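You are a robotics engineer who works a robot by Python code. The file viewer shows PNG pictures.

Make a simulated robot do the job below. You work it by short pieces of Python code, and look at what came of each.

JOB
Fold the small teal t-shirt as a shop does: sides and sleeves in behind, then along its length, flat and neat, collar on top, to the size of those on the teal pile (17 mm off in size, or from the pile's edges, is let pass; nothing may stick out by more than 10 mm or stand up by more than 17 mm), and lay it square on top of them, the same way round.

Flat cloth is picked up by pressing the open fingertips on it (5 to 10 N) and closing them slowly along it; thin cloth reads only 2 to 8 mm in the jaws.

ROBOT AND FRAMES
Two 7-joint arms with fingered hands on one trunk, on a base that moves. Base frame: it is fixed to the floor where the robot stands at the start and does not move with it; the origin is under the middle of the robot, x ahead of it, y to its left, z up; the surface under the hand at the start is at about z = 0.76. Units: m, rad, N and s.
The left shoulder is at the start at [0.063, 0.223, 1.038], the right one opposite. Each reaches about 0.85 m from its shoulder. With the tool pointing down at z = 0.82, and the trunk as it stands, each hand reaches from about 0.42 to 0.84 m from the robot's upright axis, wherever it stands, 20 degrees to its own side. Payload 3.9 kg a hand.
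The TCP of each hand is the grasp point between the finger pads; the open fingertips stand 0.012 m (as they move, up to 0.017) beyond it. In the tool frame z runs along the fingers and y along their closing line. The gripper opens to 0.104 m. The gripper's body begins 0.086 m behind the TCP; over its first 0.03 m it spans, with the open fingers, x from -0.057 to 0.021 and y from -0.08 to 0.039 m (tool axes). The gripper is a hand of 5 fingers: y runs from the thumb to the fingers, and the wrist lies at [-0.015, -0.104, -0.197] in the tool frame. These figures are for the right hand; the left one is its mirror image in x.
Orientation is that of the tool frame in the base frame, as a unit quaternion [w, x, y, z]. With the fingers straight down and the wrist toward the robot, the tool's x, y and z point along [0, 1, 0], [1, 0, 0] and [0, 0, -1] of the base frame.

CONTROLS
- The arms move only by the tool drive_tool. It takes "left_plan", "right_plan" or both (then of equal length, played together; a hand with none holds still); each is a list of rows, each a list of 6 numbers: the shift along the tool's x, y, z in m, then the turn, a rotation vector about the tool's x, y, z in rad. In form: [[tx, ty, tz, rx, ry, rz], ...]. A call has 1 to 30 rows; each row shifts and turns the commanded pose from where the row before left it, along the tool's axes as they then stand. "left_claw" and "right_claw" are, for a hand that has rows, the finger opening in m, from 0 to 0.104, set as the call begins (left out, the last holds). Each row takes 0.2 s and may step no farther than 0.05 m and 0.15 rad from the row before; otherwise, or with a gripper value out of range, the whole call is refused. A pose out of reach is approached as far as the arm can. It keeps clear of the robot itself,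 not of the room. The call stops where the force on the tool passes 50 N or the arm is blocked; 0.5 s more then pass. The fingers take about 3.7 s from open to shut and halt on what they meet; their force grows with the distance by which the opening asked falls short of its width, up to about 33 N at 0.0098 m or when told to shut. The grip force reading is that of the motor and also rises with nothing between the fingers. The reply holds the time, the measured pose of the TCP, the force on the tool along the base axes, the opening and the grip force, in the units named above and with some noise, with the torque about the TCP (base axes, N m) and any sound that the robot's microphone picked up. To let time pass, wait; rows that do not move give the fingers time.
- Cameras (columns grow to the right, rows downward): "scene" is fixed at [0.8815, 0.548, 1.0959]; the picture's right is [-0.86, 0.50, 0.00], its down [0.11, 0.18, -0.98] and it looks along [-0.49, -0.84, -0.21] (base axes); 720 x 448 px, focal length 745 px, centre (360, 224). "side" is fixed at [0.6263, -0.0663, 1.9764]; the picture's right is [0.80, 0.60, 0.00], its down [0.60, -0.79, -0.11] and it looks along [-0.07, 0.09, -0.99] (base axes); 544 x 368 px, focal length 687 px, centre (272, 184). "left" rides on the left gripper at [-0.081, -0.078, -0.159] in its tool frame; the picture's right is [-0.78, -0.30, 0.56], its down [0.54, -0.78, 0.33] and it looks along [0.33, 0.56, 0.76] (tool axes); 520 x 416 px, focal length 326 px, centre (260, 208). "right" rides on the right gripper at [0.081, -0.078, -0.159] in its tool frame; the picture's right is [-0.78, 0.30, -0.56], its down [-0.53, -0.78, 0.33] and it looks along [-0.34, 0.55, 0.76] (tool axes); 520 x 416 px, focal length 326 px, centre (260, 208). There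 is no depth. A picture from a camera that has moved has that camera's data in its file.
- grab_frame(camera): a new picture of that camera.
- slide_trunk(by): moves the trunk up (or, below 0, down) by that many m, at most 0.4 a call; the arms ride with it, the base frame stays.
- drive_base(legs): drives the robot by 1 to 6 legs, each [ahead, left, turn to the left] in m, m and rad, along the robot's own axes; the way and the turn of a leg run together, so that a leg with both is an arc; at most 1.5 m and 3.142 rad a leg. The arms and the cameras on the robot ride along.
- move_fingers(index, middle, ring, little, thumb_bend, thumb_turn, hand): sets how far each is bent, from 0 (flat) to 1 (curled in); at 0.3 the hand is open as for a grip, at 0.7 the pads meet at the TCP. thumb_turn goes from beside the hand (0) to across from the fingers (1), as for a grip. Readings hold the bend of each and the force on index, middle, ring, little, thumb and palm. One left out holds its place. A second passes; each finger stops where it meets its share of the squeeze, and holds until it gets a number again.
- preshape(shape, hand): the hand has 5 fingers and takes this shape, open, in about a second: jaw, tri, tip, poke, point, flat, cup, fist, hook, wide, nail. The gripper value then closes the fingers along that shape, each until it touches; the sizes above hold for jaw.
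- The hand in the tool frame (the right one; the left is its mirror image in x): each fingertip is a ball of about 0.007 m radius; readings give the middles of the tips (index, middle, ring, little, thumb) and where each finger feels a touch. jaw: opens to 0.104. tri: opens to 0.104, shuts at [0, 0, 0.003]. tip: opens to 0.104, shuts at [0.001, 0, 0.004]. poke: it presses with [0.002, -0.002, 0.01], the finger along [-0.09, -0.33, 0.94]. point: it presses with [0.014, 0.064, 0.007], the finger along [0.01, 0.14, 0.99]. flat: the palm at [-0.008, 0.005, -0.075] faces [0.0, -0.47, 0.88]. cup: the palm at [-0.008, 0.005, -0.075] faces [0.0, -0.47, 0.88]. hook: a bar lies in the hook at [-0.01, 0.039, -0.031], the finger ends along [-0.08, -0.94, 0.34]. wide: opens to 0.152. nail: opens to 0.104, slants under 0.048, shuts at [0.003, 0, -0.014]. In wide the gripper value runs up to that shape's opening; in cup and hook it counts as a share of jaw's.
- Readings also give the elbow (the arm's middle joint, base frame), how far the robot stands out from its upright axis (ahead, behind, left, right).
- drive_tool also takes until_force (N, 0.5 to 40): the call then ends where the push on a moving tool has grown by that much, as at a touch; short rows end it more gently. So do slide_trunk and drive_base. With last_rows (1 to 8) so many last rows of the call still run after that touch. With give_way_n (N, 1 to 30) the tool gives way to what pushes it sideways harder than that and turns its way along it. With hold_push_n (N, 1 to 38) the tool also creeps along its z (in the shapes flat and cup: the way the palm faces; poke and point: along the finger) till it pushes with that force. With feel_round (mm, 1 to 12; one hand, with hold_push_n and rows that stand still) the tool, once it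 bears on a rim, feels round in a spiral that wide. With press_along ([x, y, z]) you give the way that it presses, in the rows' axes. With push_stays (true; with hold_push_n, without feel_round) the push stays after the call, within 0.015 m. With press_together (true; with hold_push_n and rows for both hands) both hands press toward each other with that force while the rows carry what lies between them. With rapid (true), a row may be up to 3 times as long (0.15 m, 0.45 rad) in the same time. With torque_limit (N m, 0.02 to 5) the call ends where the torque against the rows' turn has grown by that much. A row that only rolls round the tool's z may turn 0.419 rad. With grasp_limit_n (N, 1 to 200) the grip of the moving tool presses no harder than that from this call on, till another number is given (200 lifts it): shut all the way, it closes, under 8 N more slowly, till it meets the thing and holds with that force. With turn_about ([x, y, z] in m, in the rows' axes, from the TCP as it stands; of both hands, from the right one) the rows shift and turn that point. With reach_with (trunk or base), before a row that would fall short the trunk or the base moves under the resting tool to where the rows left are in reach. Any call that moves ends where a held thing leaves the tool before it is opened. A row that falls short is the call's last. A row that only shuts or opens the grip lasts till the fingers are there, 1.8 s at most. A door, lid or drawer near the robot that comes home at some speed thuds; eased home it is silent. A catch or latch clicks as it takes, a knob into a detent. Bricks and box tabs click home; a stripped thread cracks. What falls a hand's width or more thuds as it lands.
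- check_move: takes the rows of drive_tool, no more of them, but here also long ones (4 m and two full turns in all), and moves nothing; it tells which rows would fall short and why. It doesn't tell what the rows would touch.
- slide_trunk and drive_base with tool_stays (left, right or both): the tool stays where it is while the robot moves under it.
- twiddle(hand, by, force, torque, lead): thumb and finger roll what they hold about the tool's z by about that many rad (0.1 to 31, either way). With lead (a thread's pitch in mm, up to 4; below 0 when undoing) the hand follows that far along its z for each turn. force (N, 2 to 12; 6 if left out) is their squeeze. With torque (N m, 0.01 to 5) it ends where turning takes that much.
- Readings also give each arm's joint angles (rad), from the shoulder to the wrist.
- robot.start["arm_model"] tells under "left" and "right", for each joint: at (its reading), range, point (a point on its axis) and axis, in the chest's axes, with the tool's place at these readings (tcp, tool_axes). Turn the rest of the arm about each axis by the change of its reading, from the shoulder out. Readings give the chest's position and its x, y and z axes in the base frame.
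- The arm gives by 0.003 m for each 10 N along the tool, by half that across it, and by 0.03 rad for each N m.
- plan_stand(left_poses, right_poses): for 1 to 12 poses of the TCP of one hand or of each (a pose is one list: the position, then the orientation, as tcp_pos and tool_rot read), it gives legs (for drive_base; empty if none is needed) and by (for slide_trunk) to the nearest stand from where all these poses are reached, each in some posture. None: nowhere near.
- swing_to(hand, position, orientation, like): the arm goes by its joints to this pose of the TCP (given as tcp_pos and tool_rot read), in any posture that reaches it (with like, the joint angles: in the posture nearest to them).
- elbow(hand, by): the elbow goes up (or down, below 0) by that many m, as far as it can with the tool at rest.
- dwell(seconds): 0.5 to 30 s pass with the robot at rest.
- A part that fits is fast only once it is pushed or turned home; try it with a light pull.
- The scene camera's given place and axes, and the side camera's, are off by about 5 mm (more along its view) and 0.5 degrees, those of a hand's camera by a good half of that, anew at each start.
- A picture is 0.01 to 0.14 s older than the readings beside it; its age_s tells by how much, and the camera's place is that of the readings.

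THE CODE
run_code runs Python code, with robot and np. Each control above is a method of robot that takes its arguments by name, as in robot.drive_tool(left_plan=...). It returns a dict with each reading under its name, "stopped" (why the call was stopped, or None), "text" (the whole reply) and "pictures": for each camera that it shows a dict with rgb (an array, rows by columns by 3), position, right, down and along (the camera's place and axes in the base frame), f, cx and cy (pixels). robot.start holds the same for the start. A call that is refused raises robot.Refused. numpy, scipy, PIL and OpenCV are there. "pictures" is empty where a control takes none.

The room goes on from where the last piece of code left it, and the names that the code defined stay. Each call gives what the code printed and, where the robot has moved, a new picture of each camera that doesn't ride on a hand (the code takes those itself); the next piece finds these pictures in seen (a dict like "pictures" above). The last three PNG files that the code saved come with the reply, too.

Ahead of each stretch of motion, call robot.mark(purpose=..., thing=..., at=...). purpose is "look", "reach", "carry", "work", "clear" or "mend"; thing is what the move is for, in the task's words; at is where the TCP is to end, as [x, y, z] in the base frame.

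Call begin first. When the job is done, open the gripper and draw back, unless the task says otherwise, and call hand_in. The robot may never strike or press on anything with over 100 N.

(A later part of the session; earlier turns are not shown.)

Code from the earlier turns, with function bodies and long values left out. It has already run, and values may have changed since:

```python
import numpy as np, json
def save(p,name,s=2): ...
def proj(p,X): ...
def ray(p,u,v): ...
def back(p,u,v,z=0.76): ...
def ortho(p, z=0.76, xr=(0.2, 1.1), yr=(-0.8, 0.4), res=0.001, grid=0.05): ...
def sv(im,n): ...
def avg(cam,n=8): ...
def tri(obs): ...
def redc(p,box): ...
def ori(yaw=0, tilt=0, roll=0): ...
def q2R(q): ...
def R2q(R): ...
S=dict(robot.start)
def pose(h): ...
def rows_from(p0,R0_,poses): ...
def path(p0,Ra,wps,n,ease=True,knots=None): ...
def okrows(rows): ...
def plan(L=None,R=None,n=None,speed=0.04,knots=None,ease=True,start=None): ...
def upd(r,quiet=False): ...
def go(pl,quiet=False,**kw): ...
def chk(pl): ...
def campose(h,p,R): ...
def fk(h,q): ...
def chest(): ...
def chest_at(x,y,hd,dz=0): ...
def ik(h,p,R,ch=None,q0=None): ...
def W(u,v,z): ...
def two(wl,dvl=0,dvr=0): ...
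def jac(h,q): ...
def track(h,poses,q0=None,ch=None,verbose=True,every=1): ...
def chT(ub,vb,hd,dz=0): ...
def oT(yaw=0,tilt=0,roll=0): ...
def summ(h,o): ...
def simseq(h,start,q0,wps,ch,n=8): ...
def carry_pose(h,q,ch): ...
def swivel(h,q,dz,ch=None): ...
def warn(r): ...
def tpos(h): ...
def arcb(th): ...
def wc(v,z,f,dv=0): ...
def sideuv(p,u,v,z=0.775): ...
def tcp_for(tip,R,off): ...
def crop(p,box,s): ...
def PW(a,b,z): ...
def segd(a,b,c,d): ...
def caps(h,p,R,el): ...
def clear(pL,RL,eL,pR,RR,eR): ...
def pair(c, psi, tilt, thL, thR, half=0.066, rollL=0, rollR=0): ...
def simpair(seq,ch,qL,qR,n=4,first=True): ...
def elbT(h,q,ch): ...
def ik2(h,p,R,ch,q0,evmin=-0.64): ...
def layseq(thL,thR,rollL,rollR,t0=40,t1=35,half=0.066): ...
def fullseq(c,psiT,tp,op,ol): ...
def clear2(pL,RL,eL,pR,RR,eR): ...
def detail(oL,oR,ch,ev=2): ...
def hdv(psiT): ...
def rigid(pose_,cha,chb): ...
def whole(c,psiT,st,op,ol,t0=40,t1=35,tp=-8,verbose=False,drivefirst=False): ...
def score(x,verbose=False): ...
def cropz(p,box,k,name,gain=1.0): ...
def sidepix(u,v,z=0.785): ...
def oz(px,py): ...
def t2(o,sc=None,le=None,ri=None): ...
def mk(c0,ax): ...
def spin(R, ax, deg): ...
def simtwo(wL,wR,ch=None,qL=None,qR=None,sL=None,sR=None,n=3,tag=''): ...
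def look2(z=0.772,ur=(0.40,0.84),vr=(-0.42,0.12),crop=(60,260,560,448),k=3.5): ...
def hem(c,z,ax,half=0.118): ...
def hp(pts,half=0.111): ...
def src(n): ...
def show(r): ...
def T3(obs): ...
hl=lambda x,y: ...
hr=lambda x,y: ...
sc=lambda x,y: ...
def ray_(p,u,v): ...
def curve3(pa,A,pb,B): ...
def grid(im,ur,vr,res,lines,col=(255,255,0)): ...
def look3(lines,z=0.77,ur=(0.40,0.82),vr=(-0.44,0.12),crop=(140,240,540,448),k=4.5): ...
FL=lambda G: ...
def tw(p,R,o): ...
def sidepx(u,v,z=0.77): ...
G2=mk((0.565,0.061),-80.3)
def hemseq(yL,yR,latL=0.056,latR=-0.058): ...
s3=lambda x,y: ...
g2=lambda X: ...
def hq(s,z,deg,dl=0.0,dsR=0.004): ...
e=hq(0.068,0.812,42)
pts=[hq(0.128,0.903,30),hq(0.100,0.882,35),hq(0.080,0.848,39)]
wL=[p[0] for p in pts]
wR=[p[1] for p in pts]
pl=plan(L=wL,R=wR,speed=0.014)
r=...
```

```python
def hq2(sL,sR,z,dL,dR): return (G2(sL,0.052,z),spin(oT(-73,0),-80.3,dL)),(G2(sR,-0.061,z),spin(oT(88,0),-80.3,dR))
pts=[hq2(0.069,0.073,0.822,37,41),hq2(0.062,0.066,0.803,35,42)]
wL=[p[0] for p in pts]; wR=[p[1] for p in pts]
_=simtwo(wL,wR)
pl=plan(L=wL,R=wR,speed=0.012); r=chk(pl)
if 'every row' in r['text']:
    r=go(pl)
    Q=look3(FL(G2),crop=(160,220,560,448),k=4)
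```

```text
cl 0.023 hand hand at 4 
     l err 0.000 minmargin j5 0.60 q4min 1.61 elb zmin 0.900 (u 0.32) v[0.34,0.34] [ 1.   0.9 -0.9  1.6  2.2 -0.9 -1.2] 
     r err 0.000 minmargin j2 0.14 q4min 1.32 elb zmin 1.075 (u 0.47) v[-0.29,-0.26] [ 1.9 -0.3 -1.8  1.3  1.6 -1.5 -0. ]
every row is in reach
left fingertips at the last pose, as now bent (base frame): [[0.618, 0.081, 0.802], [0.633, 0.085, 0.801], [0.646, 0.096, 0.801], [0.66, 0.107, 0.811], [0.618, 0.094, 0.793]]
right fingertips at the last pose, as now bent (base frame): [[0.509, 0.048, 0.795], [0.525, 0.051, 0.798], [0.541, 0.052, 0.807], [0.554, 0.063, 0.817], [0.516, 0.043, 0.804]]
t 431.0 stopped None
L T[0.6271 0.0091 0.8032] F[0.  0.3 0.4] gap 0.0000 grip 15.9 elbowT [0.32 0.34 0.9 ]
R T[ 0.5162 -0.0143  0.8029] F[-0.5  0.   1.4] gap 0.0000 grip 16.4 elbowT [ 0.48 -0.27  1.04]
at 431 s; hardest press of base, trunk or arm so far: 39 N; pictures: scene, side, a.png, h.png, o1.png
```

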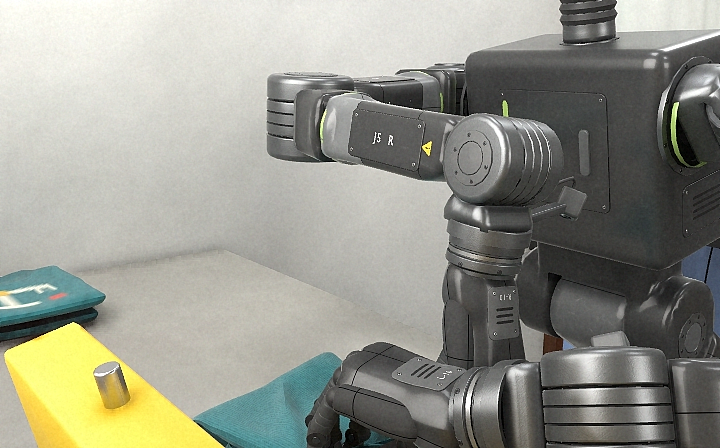

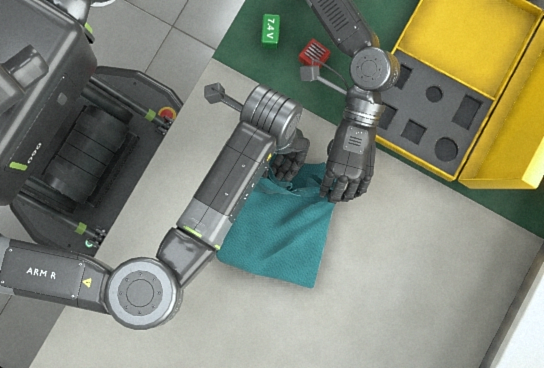

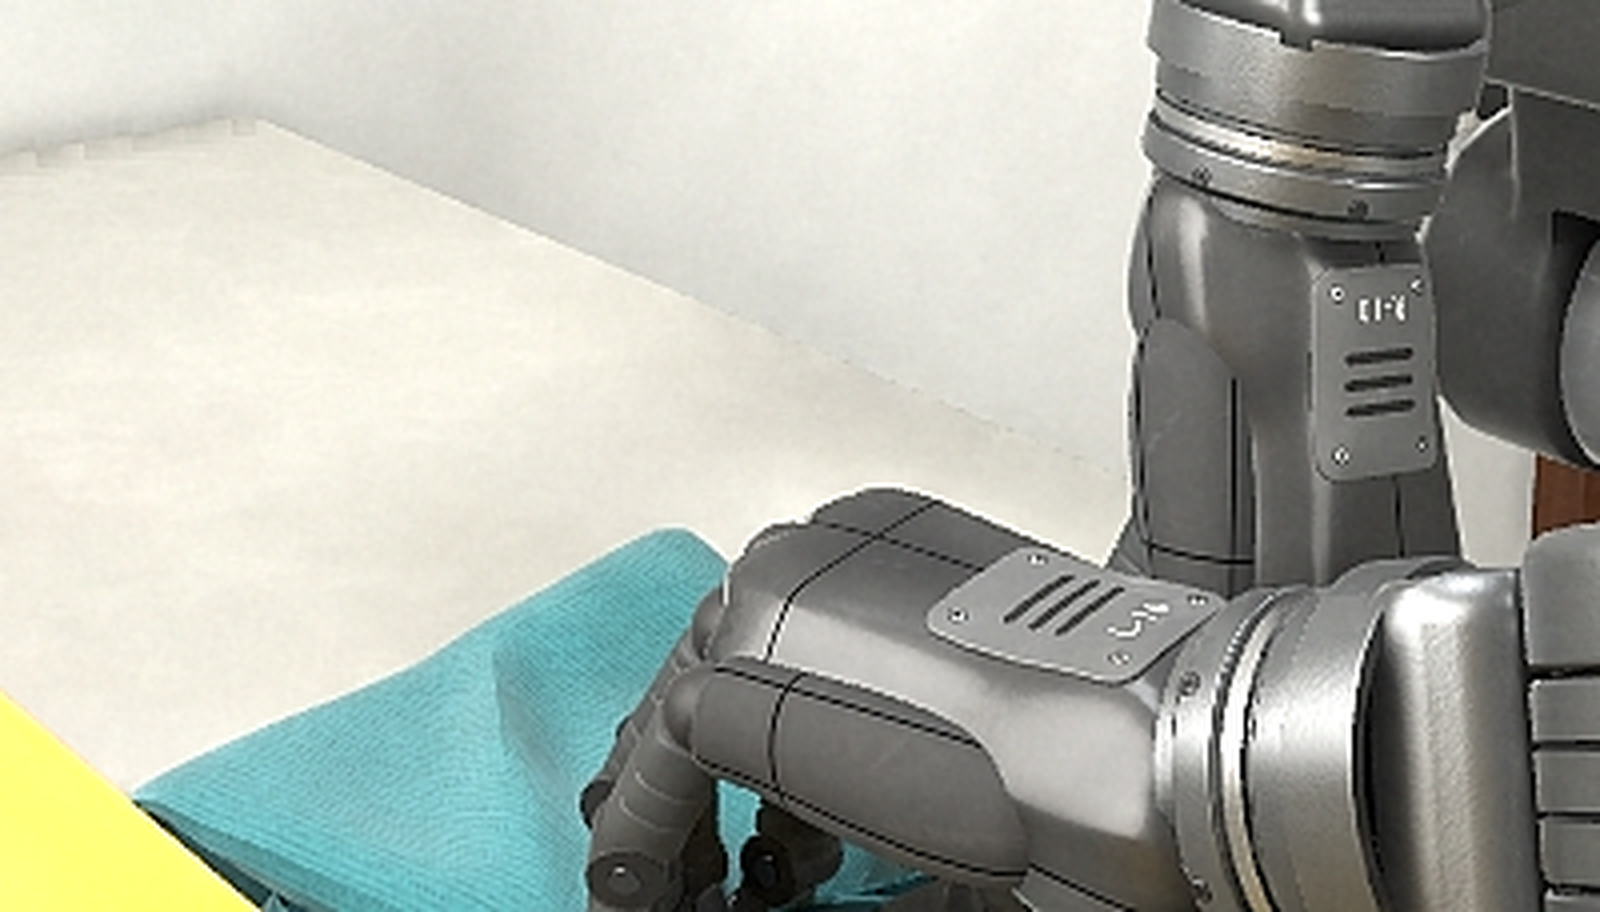

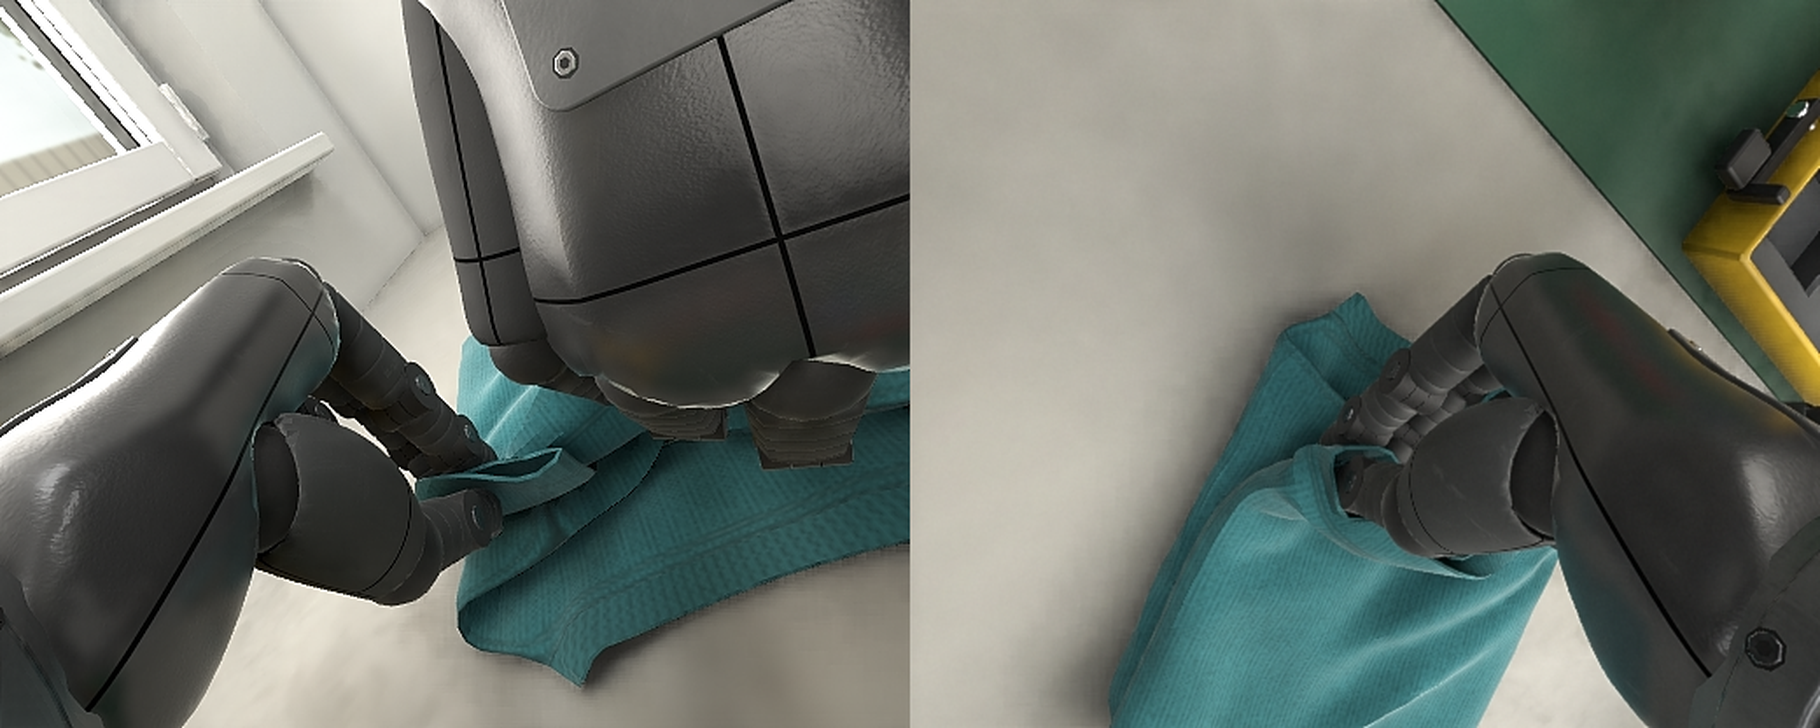

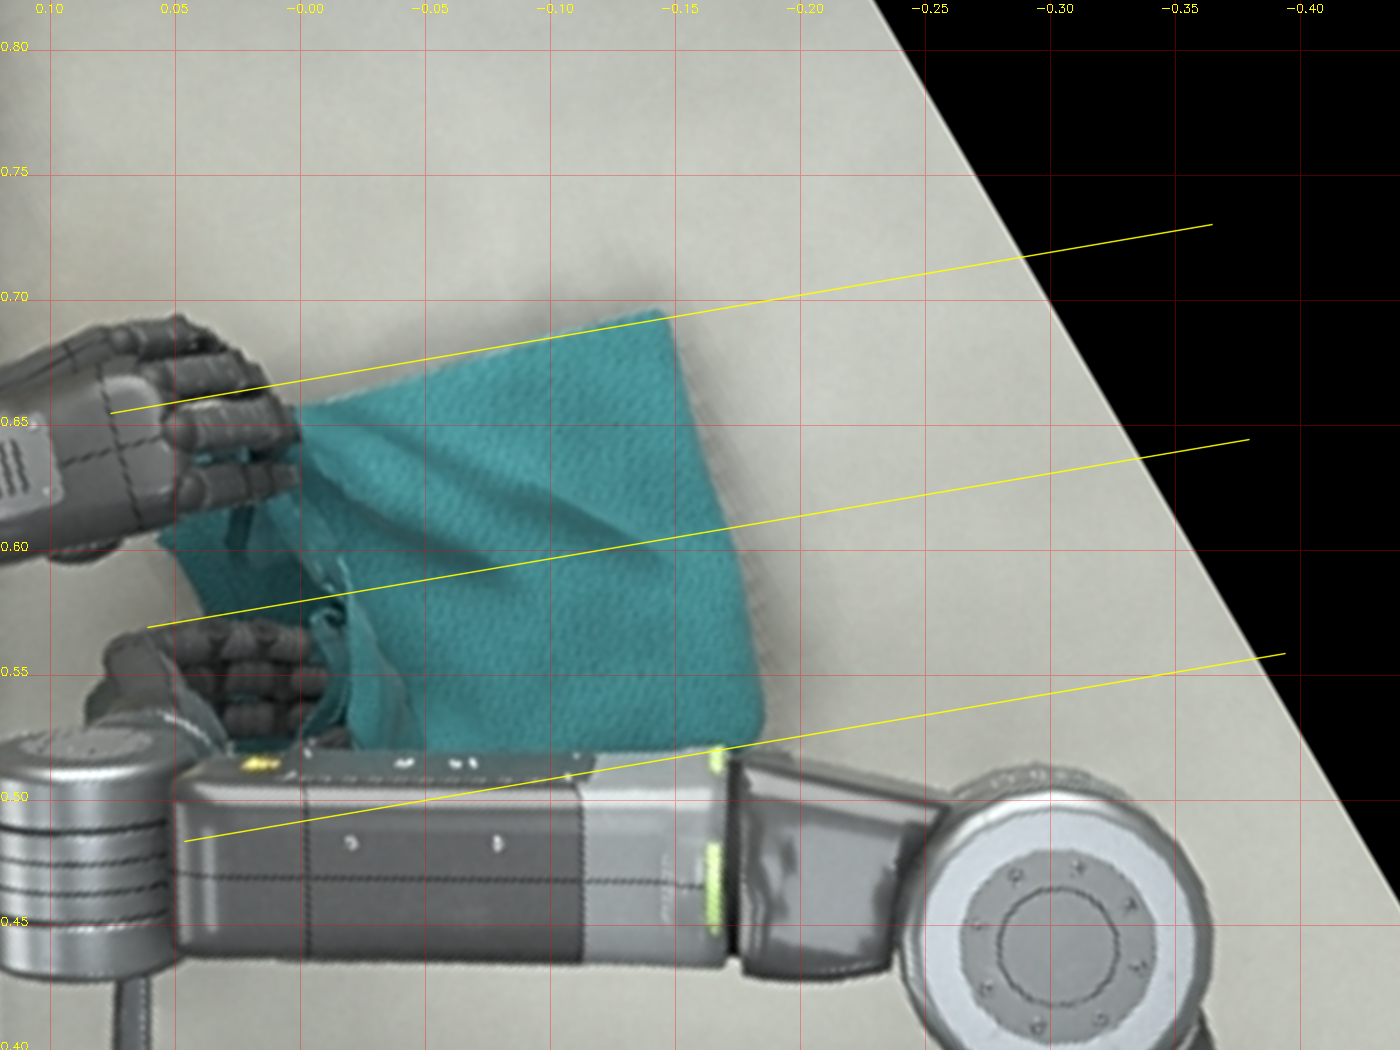

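```python
robot.mark(purpose='clear',thing='teal t-shirt, length fold',at=list(map(float,G2(0.03,0.0,0.84))))
a=hq2(0.065,0.065,0.803,33,42)
r=go(plan(L=[a[0]],R=[a[1]],n=4),left_claw=0.024,right_claw=0.018)
Q=look3(FL(G2),crop=(160,220,560,448),k=4)
```

```text
t 432.3 stopped None
L T[0.6275 0.0055 0.8035] F[-0.3  0.3  0.3] gap 0.0245 grip 0.0 elbowT [0.32 0.34 0.91]
R T[ 0.5159 -0.0133  0.8026] F[-0.3  0.5  0.9] gap 0.0203 grip 8.8 elbowT [ 0.48 -0.27  1.04]
at 433 s; hardest press of base, trunk or arm so far: 39 N; pictures: scene, side, a.png, h.png, o1.png
```

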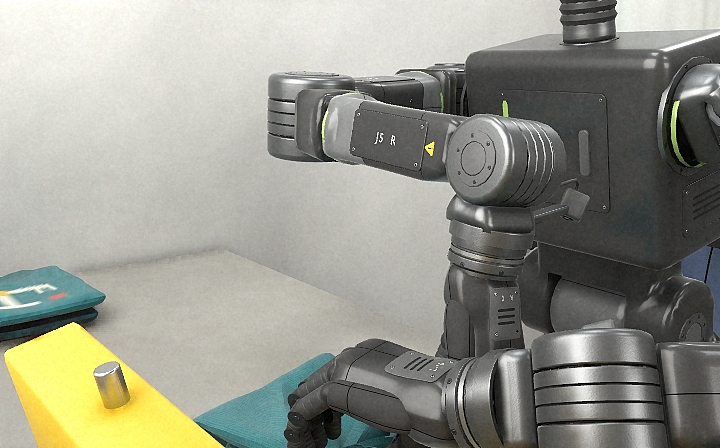

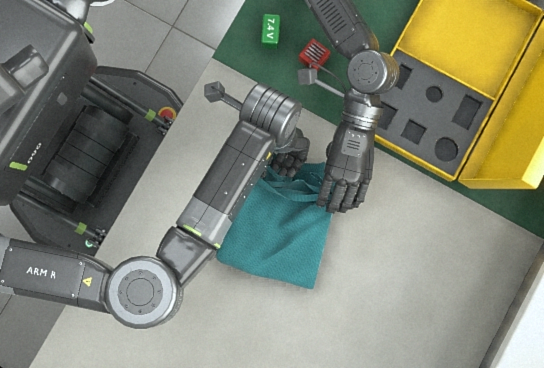

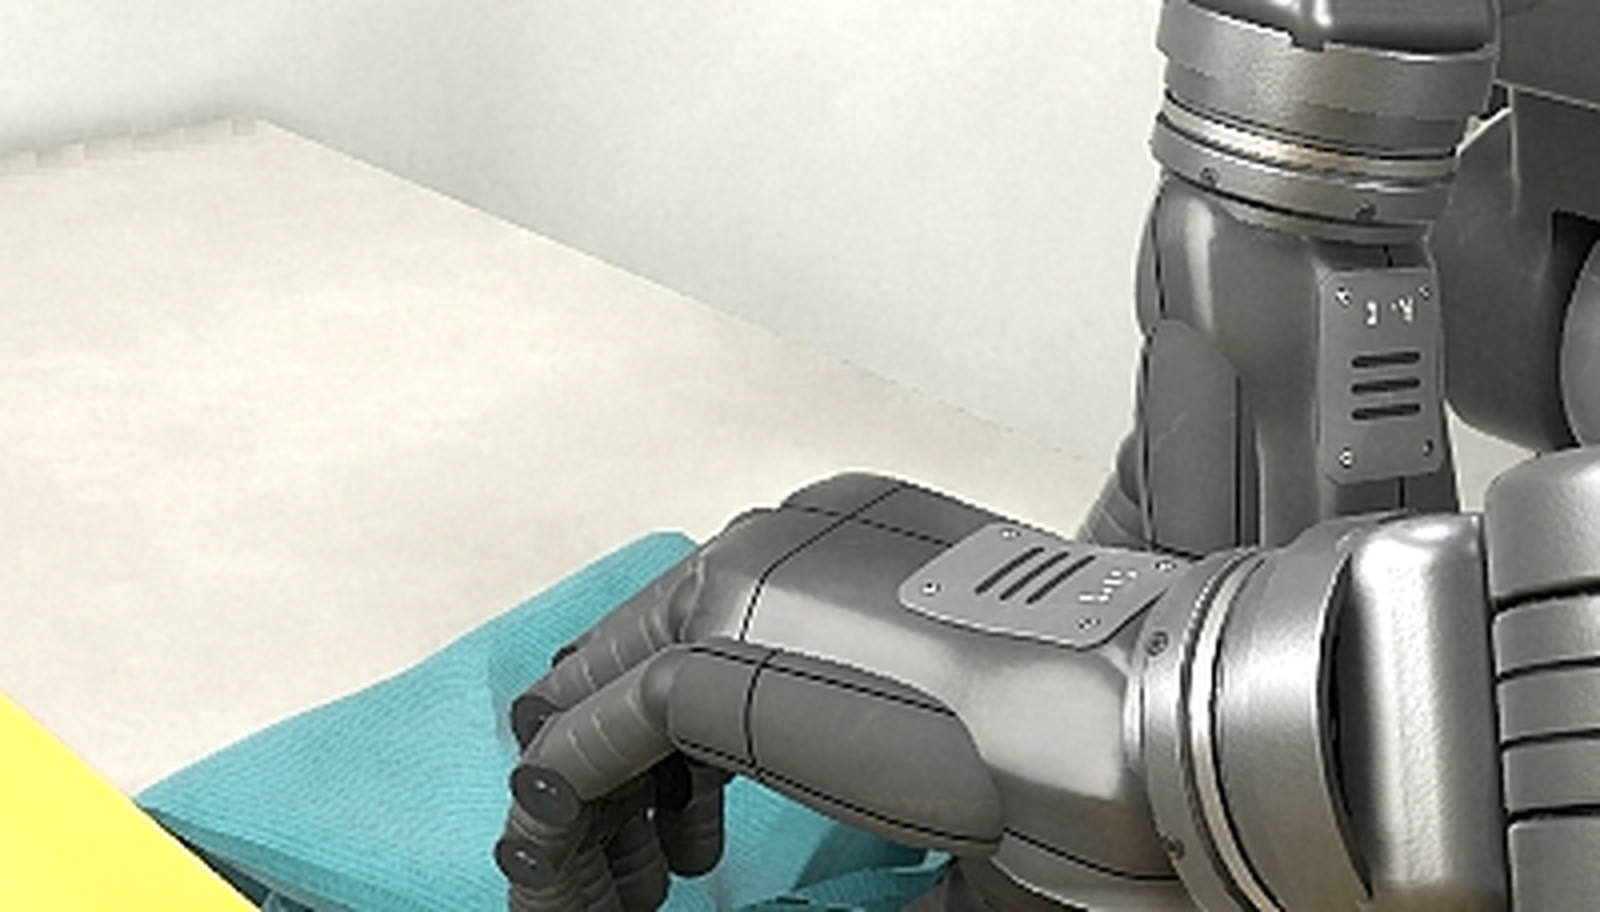

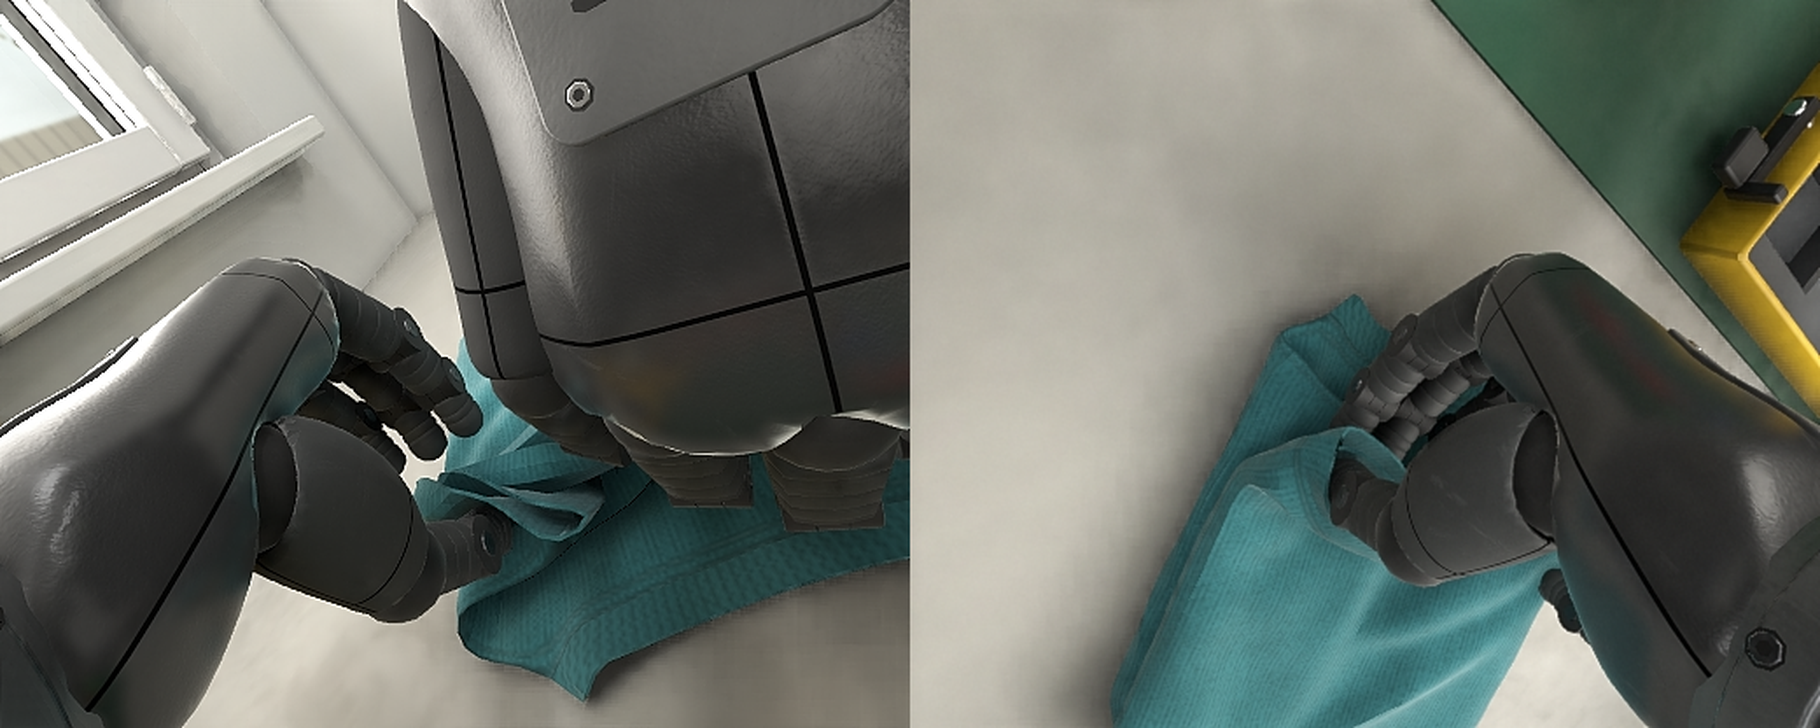

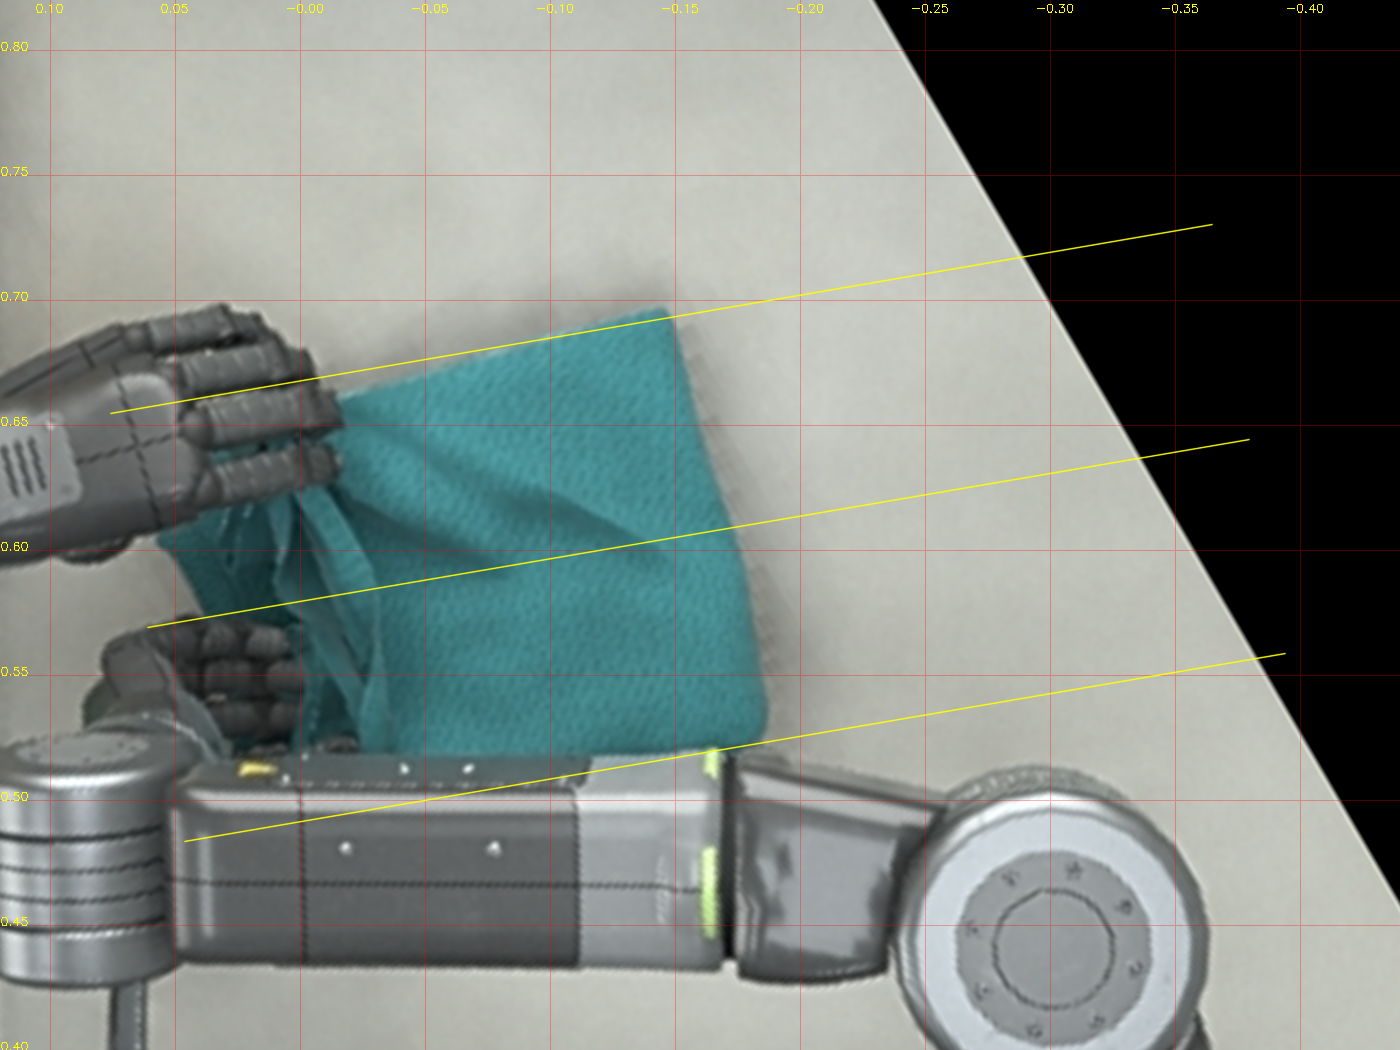

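```python
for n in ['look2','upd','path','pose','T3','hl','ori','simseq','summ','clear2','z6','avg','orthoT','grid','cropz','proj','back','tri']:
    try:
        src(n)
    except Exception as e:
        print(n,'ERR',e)
Q=look3(FL(G2),vr=(-0.30,0.16),crop=(200,220,620,448),k=3.5)
print({k:S[k] for k in S if k not in ('pictures','text')})
```

```text
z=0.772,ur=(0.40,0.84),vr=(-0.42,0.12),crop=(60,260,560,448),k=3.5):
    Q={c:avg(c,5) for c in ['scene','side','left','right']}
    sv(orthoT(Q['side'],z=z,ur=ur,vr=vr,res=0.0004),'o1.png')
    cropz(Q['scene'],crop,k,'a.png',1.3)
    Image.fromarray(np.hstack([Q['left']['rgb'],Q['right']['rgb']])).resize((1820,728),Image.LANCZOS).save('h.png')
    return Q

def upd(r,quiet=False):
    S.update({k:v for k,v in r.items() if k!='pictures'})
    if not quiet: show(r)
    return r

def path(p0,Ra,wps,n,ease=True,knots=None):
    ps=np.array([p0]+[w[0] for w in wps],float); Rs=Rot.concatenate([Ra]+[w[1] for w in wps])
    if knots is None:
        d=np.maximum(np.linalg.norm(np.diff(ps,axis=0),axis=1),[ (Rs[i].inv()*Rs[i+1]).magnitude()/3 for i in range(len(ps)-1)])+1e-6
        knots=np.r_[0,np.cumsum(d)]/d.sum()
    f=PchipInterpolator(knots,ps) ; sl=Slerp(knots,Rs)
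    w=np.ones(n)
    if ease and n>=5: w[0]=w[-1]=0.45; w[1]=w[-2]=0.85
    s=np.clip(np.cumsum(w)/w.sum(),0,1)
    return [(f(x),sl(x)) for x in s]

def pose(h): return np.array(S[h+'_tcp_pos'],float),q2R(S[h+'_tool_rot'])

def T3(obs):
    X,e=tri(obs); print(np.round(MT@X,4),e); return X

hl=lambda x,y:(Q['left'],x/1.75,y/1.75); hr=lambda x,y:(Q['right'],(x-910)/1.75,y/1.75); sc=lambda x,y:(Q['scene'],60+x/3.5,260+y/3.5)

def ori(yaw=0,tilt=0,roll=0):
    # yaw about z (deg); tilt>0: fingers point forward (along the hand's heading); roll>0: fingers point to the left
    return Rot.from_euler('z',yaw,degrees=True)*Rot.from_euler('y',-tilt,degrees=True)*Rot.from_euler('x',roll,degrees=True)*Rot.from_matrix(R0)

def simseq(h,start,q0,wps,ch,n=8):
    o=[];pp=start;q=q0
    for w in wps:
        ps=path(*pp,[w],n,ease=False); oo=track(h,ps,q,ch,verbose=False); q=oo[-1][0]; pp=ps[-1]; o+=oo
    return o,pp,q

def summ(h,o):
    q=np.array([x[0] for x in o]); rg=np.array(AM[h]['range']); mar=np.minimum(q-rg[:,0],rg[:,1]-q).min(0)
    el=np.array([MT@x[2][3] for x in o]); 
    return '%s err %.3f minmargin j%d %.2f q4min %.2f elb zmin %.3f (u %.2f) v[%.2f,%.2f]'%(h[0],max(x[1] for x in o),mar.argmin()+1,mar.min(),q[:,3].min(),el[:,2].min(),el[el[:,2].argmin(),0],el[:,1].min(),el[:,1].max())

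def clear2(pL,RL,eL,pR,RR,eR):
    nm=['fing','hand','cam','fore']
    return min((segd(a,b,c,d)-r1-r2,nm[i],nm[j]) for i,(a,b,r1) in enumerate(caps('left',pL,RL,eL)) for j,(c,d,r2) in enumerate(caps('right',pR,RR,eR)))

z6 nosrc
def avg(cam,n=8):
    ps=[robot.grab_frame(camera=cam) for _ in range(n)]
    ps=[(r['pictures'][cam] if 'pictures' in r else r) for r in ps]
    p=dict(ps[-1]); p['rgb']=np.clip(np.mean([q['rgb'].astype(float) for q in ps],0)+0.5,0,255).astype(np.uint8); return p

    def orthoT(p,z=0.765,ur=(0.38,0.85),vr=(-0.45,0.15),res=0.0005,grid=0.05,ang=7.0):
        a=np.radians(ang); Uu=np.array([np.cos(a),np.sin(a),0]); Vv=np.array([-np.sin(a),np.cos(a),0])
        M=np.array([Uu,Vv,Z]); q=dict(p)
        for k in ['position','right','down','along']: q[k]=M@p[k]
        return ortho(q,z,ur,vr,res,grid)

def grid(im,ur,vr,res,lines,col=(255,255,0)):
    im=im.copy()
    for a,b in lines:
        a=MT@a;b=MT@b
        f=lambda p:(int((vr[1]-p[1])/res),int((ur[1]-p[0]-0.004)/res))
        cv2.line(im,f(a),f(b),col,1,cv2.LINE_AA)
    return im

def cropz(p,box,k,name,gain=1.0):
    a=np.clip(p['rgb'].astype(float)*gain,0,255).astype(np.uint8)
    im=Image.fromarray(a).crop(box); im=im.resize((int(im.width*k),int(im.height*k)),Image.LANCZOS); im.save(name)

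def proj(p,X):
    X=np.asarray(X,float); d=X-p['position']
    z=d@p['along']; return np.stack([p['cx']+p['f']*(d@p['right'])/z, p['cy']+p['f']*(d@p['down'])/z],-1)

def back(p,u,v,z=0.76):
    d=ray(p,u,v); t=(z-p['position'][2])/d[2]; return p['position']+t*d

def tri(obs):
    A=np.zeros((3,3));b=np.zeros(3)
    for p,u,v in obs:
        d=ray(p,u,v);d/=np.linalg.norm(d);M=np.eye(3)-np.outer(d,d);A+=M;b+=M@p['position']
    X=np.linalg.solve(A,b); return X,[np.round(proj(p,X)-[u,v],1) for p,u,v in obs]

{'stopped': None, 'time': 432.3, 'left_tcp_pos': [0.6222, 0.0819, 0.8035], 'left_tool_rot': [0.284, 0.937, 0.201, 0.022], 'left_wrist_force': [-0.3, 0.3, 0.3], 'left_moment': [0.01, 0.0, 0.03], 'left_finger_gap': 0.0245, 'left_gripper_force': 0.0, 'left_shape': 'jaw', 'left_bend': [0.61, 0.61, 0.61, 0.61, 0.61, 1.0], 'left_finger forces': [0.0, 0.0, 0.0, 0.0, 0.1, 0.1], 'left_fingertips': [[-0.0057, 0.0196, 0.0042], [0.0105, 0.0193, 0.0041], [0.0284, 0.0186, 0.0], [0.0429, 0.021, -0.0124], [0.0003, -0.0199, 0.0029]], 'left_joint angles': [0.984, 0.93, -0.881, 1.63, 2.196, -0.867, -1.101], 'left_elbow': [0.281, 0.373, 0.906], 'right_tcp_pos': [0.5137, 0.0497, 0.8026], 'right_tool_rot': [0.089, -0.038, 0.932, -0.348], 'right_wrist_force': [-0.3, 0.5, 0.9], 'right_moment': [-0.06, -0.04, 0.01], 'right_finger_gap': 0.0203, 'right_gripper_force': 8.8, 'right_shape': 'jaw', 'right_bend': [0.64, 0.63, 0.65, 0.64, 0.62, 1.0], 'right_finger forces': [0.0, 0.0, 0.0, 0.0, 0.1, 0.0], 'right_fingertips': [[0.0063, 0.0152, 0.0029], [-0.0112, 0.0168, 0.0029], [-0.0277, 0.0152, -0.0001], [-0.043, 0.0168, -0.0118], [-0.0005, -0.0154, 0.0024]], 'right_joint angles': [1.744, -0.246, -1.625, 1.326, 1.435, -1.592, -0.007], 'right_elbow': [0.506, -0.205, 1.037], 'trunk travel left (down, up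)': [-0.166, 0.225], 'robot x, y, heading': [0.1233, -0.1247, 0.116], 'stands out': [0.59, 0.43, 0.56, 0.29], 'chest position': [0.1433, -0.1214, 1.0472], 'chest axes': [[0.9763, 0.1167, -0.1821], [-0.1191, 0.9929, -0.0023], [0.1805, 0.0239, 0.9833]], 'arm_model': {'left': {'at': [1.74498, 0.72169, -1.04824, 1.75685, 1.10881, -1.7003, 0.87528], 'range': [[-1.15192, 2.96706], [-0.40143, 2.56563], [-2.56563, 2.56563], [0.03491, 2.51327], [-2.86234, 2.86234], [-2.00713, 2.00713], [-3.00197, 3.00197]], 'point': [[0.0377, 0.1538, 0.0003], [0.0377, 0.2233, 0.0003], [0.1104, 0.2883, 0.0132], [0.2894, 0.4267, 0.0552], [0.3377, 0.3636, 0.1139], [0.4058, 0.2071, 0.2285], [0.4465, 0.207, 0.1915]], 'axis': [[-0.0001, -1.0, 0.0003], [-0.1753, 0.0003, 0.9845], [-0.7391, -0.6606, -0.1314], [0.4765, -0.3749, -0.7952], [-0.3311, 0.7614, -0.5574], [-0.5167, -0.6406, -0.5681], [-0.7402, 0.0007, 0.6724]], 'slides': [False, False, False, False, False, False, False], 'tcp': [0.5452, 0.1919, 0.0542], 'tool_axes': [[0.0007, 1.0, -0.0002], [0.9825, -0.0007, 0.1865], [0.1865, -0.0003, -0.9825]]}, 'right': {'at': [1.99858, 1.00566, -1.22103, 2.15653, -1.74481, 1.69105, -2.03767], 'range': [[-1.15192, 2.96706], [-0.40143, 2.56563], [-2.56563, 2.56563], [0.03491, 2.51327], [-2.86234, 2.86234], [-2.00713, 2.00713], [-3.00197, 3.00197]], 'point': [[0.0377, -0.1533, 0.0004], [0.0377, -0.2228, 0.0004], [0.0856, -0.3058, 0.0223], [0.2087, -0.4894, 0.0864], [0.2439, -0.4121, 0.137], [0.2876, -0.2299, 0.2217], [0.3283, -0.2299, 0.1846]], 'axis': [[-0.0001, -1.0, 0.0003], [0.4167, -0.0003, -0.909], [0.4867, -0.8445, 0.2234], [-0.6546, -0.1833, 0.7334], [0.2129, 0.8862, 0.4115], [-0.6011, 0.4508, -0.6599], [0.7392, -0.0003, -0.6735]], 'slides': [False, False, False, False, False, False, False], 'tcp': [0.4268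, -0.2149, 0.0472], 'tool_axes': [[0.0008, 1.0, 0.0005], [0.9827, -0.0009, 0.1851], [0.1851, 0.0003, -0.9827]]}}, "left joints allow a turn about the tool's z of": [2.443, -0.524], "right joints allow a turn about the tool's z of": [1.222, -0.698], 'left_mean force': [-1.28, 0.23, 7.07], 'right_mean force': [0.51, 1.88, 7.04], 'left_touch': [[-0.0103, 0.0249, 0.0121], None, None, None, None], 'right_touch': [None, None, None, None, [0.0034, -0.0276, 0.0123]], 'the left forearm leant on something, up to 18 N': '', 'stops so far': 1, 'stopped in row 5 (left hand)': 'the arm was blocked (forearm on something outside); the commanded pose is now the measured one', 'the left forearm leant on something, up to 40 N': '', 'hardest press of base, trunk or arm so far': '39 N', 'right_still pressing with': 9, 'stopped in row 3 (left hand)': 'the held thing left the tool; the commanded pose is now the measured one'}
at 433 s; hardest press of base, trunk or arm so far: 39 N; pictures: a.png, h.png, o1.png
```

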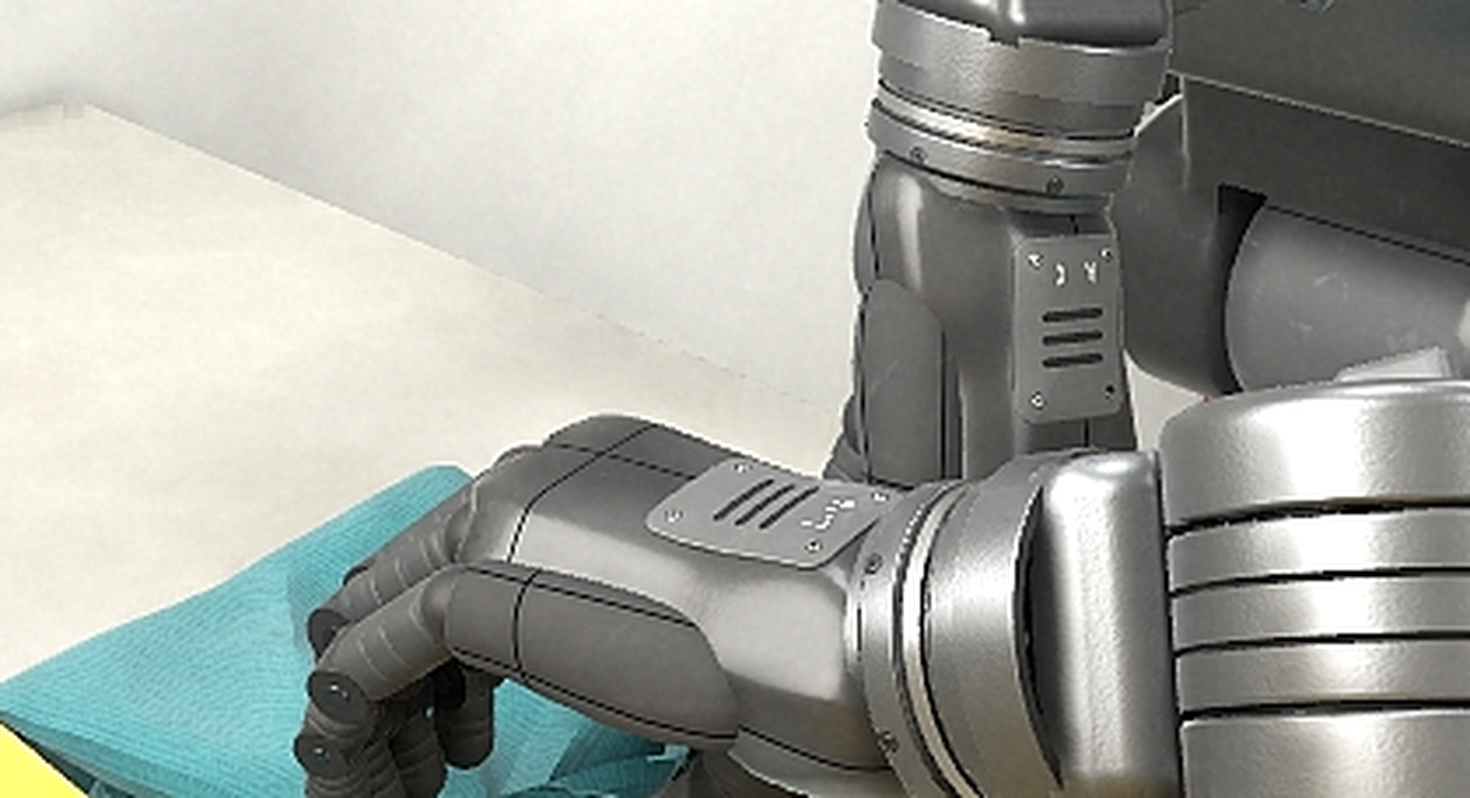

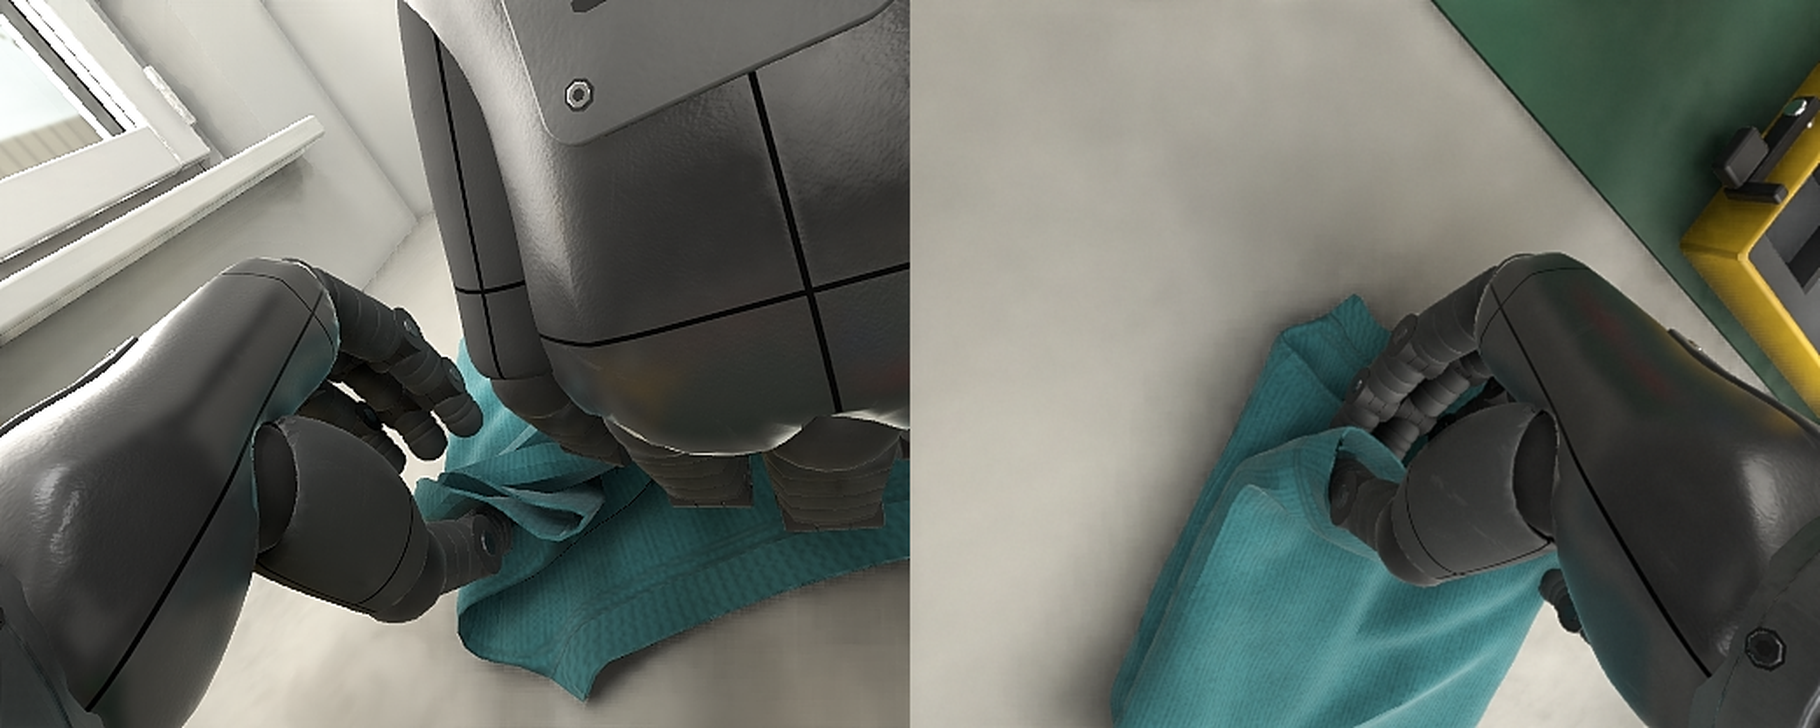

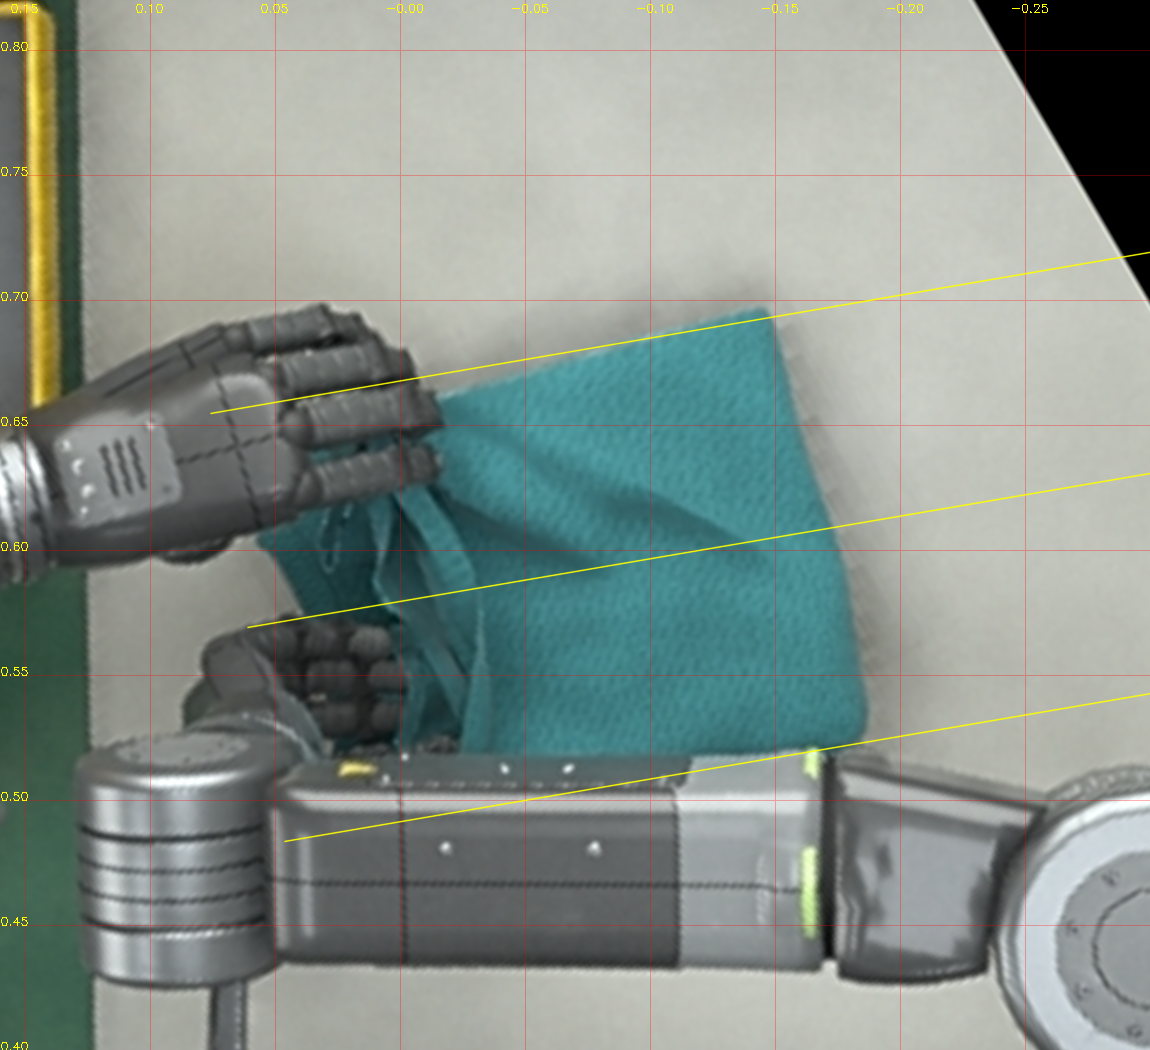

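```python
def tips(h,P=None):
    p,R=P or pose(h); return np.array([g2(p+R.apply(t)) for t in S[h+'_fingertips']])
print(np.round(tips('left'),3)); print(np.round(tips('right'),3))
def hq3(sL,tL,zL,dL,sR,tR,zR,dR): return (G2(sL,tL,zL),spin(oT(-73,0),-80.3,dL)),(G2(sR,tR,zR),spin(oT(88,0),-80.3,dR))
print(g2(pose('left')[0]),g2(pose('right')[0]))
A=hq3(0.040,0.056,0.799,22,0.045,-0.063,0.801,38)
B=hq3(0.015,0.058,0.797,14,0.022,-0.064,0.802,34)
for X in (A,B):
    print(np.round(tips('left',X[0]),3)); print(np.round(tips('right',X[1]),3))
simtwo([A[0],B[0]],[A[1],B[1]])
```

```text
[[0.084 0.049 0.811]
 [0.082 0.065 0.81 ]
 [0.078 0.083 0.812]
 [0.071 0.098 0.822]
 [0.05  0.05  0.79 ]]
[[ 0.055 -0.064  0.79 ]
 [ 0.056 -0.046  0.791]
 [ 0.058 -0.031  0.797]
 [ 0.052 -0.015  0.806]
 [ 0.078 -0.064  0.811]]
[0.0653 0.0523 0.8035] [ 0.0649 -0.0609  0.8026]
[[0.06  0.053 0.803]
 [0.058 0.069 0.802]
 [0.054 0.086 0.805]
 [0.05  0.101 0.816]
 [0.023 0.054 0.789]]
[[ 0.034 -0.066  0.789]
 [ 0.036 -0.049  0.79 ]
 [ 0.038 -0.033  0.795]
 [ 0.032 -0.018  0.806]
 [ 0.058 -0.066  0.808]]
[[ 0.036  0.055  0.798]
 [ 0.033  0.071  0.797]
 [ 0.029  0.088  0.801]
 [ 0.027  0.103  0.813]
 [-0.004  0.056  0.789]]
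[[ 0.01  -0.067  0.791]
 [ 0.012 -0.05   0.792]
 [ 0.014 -0.034  0.797]
 [ 0.009 -0.018  0.808]
 [ 0.036 -0.067  0.808]]
 cl 0.007 cam hand at 5 
     l err 0.000 minmargin j5 0.72 q4min 1.63 elb zmin 0.913 (u 0.33) v[0.34,0.35] [ 1.2  1.  -1.   1.6  1.9 -1.  -0.9] 
     r err 0.000 minmargin j2 0.12 q4min 1.29 elb zmin 1.029 (u 0.47) v[-0.26,-0.25] [ 1.7 -0.3 -1.6  1.3  1.4 -1.5 -0. ]
at 433 s; hardest press of base, trunk or arm so far: 39 N; pictures: none, as the robot has not moved
```

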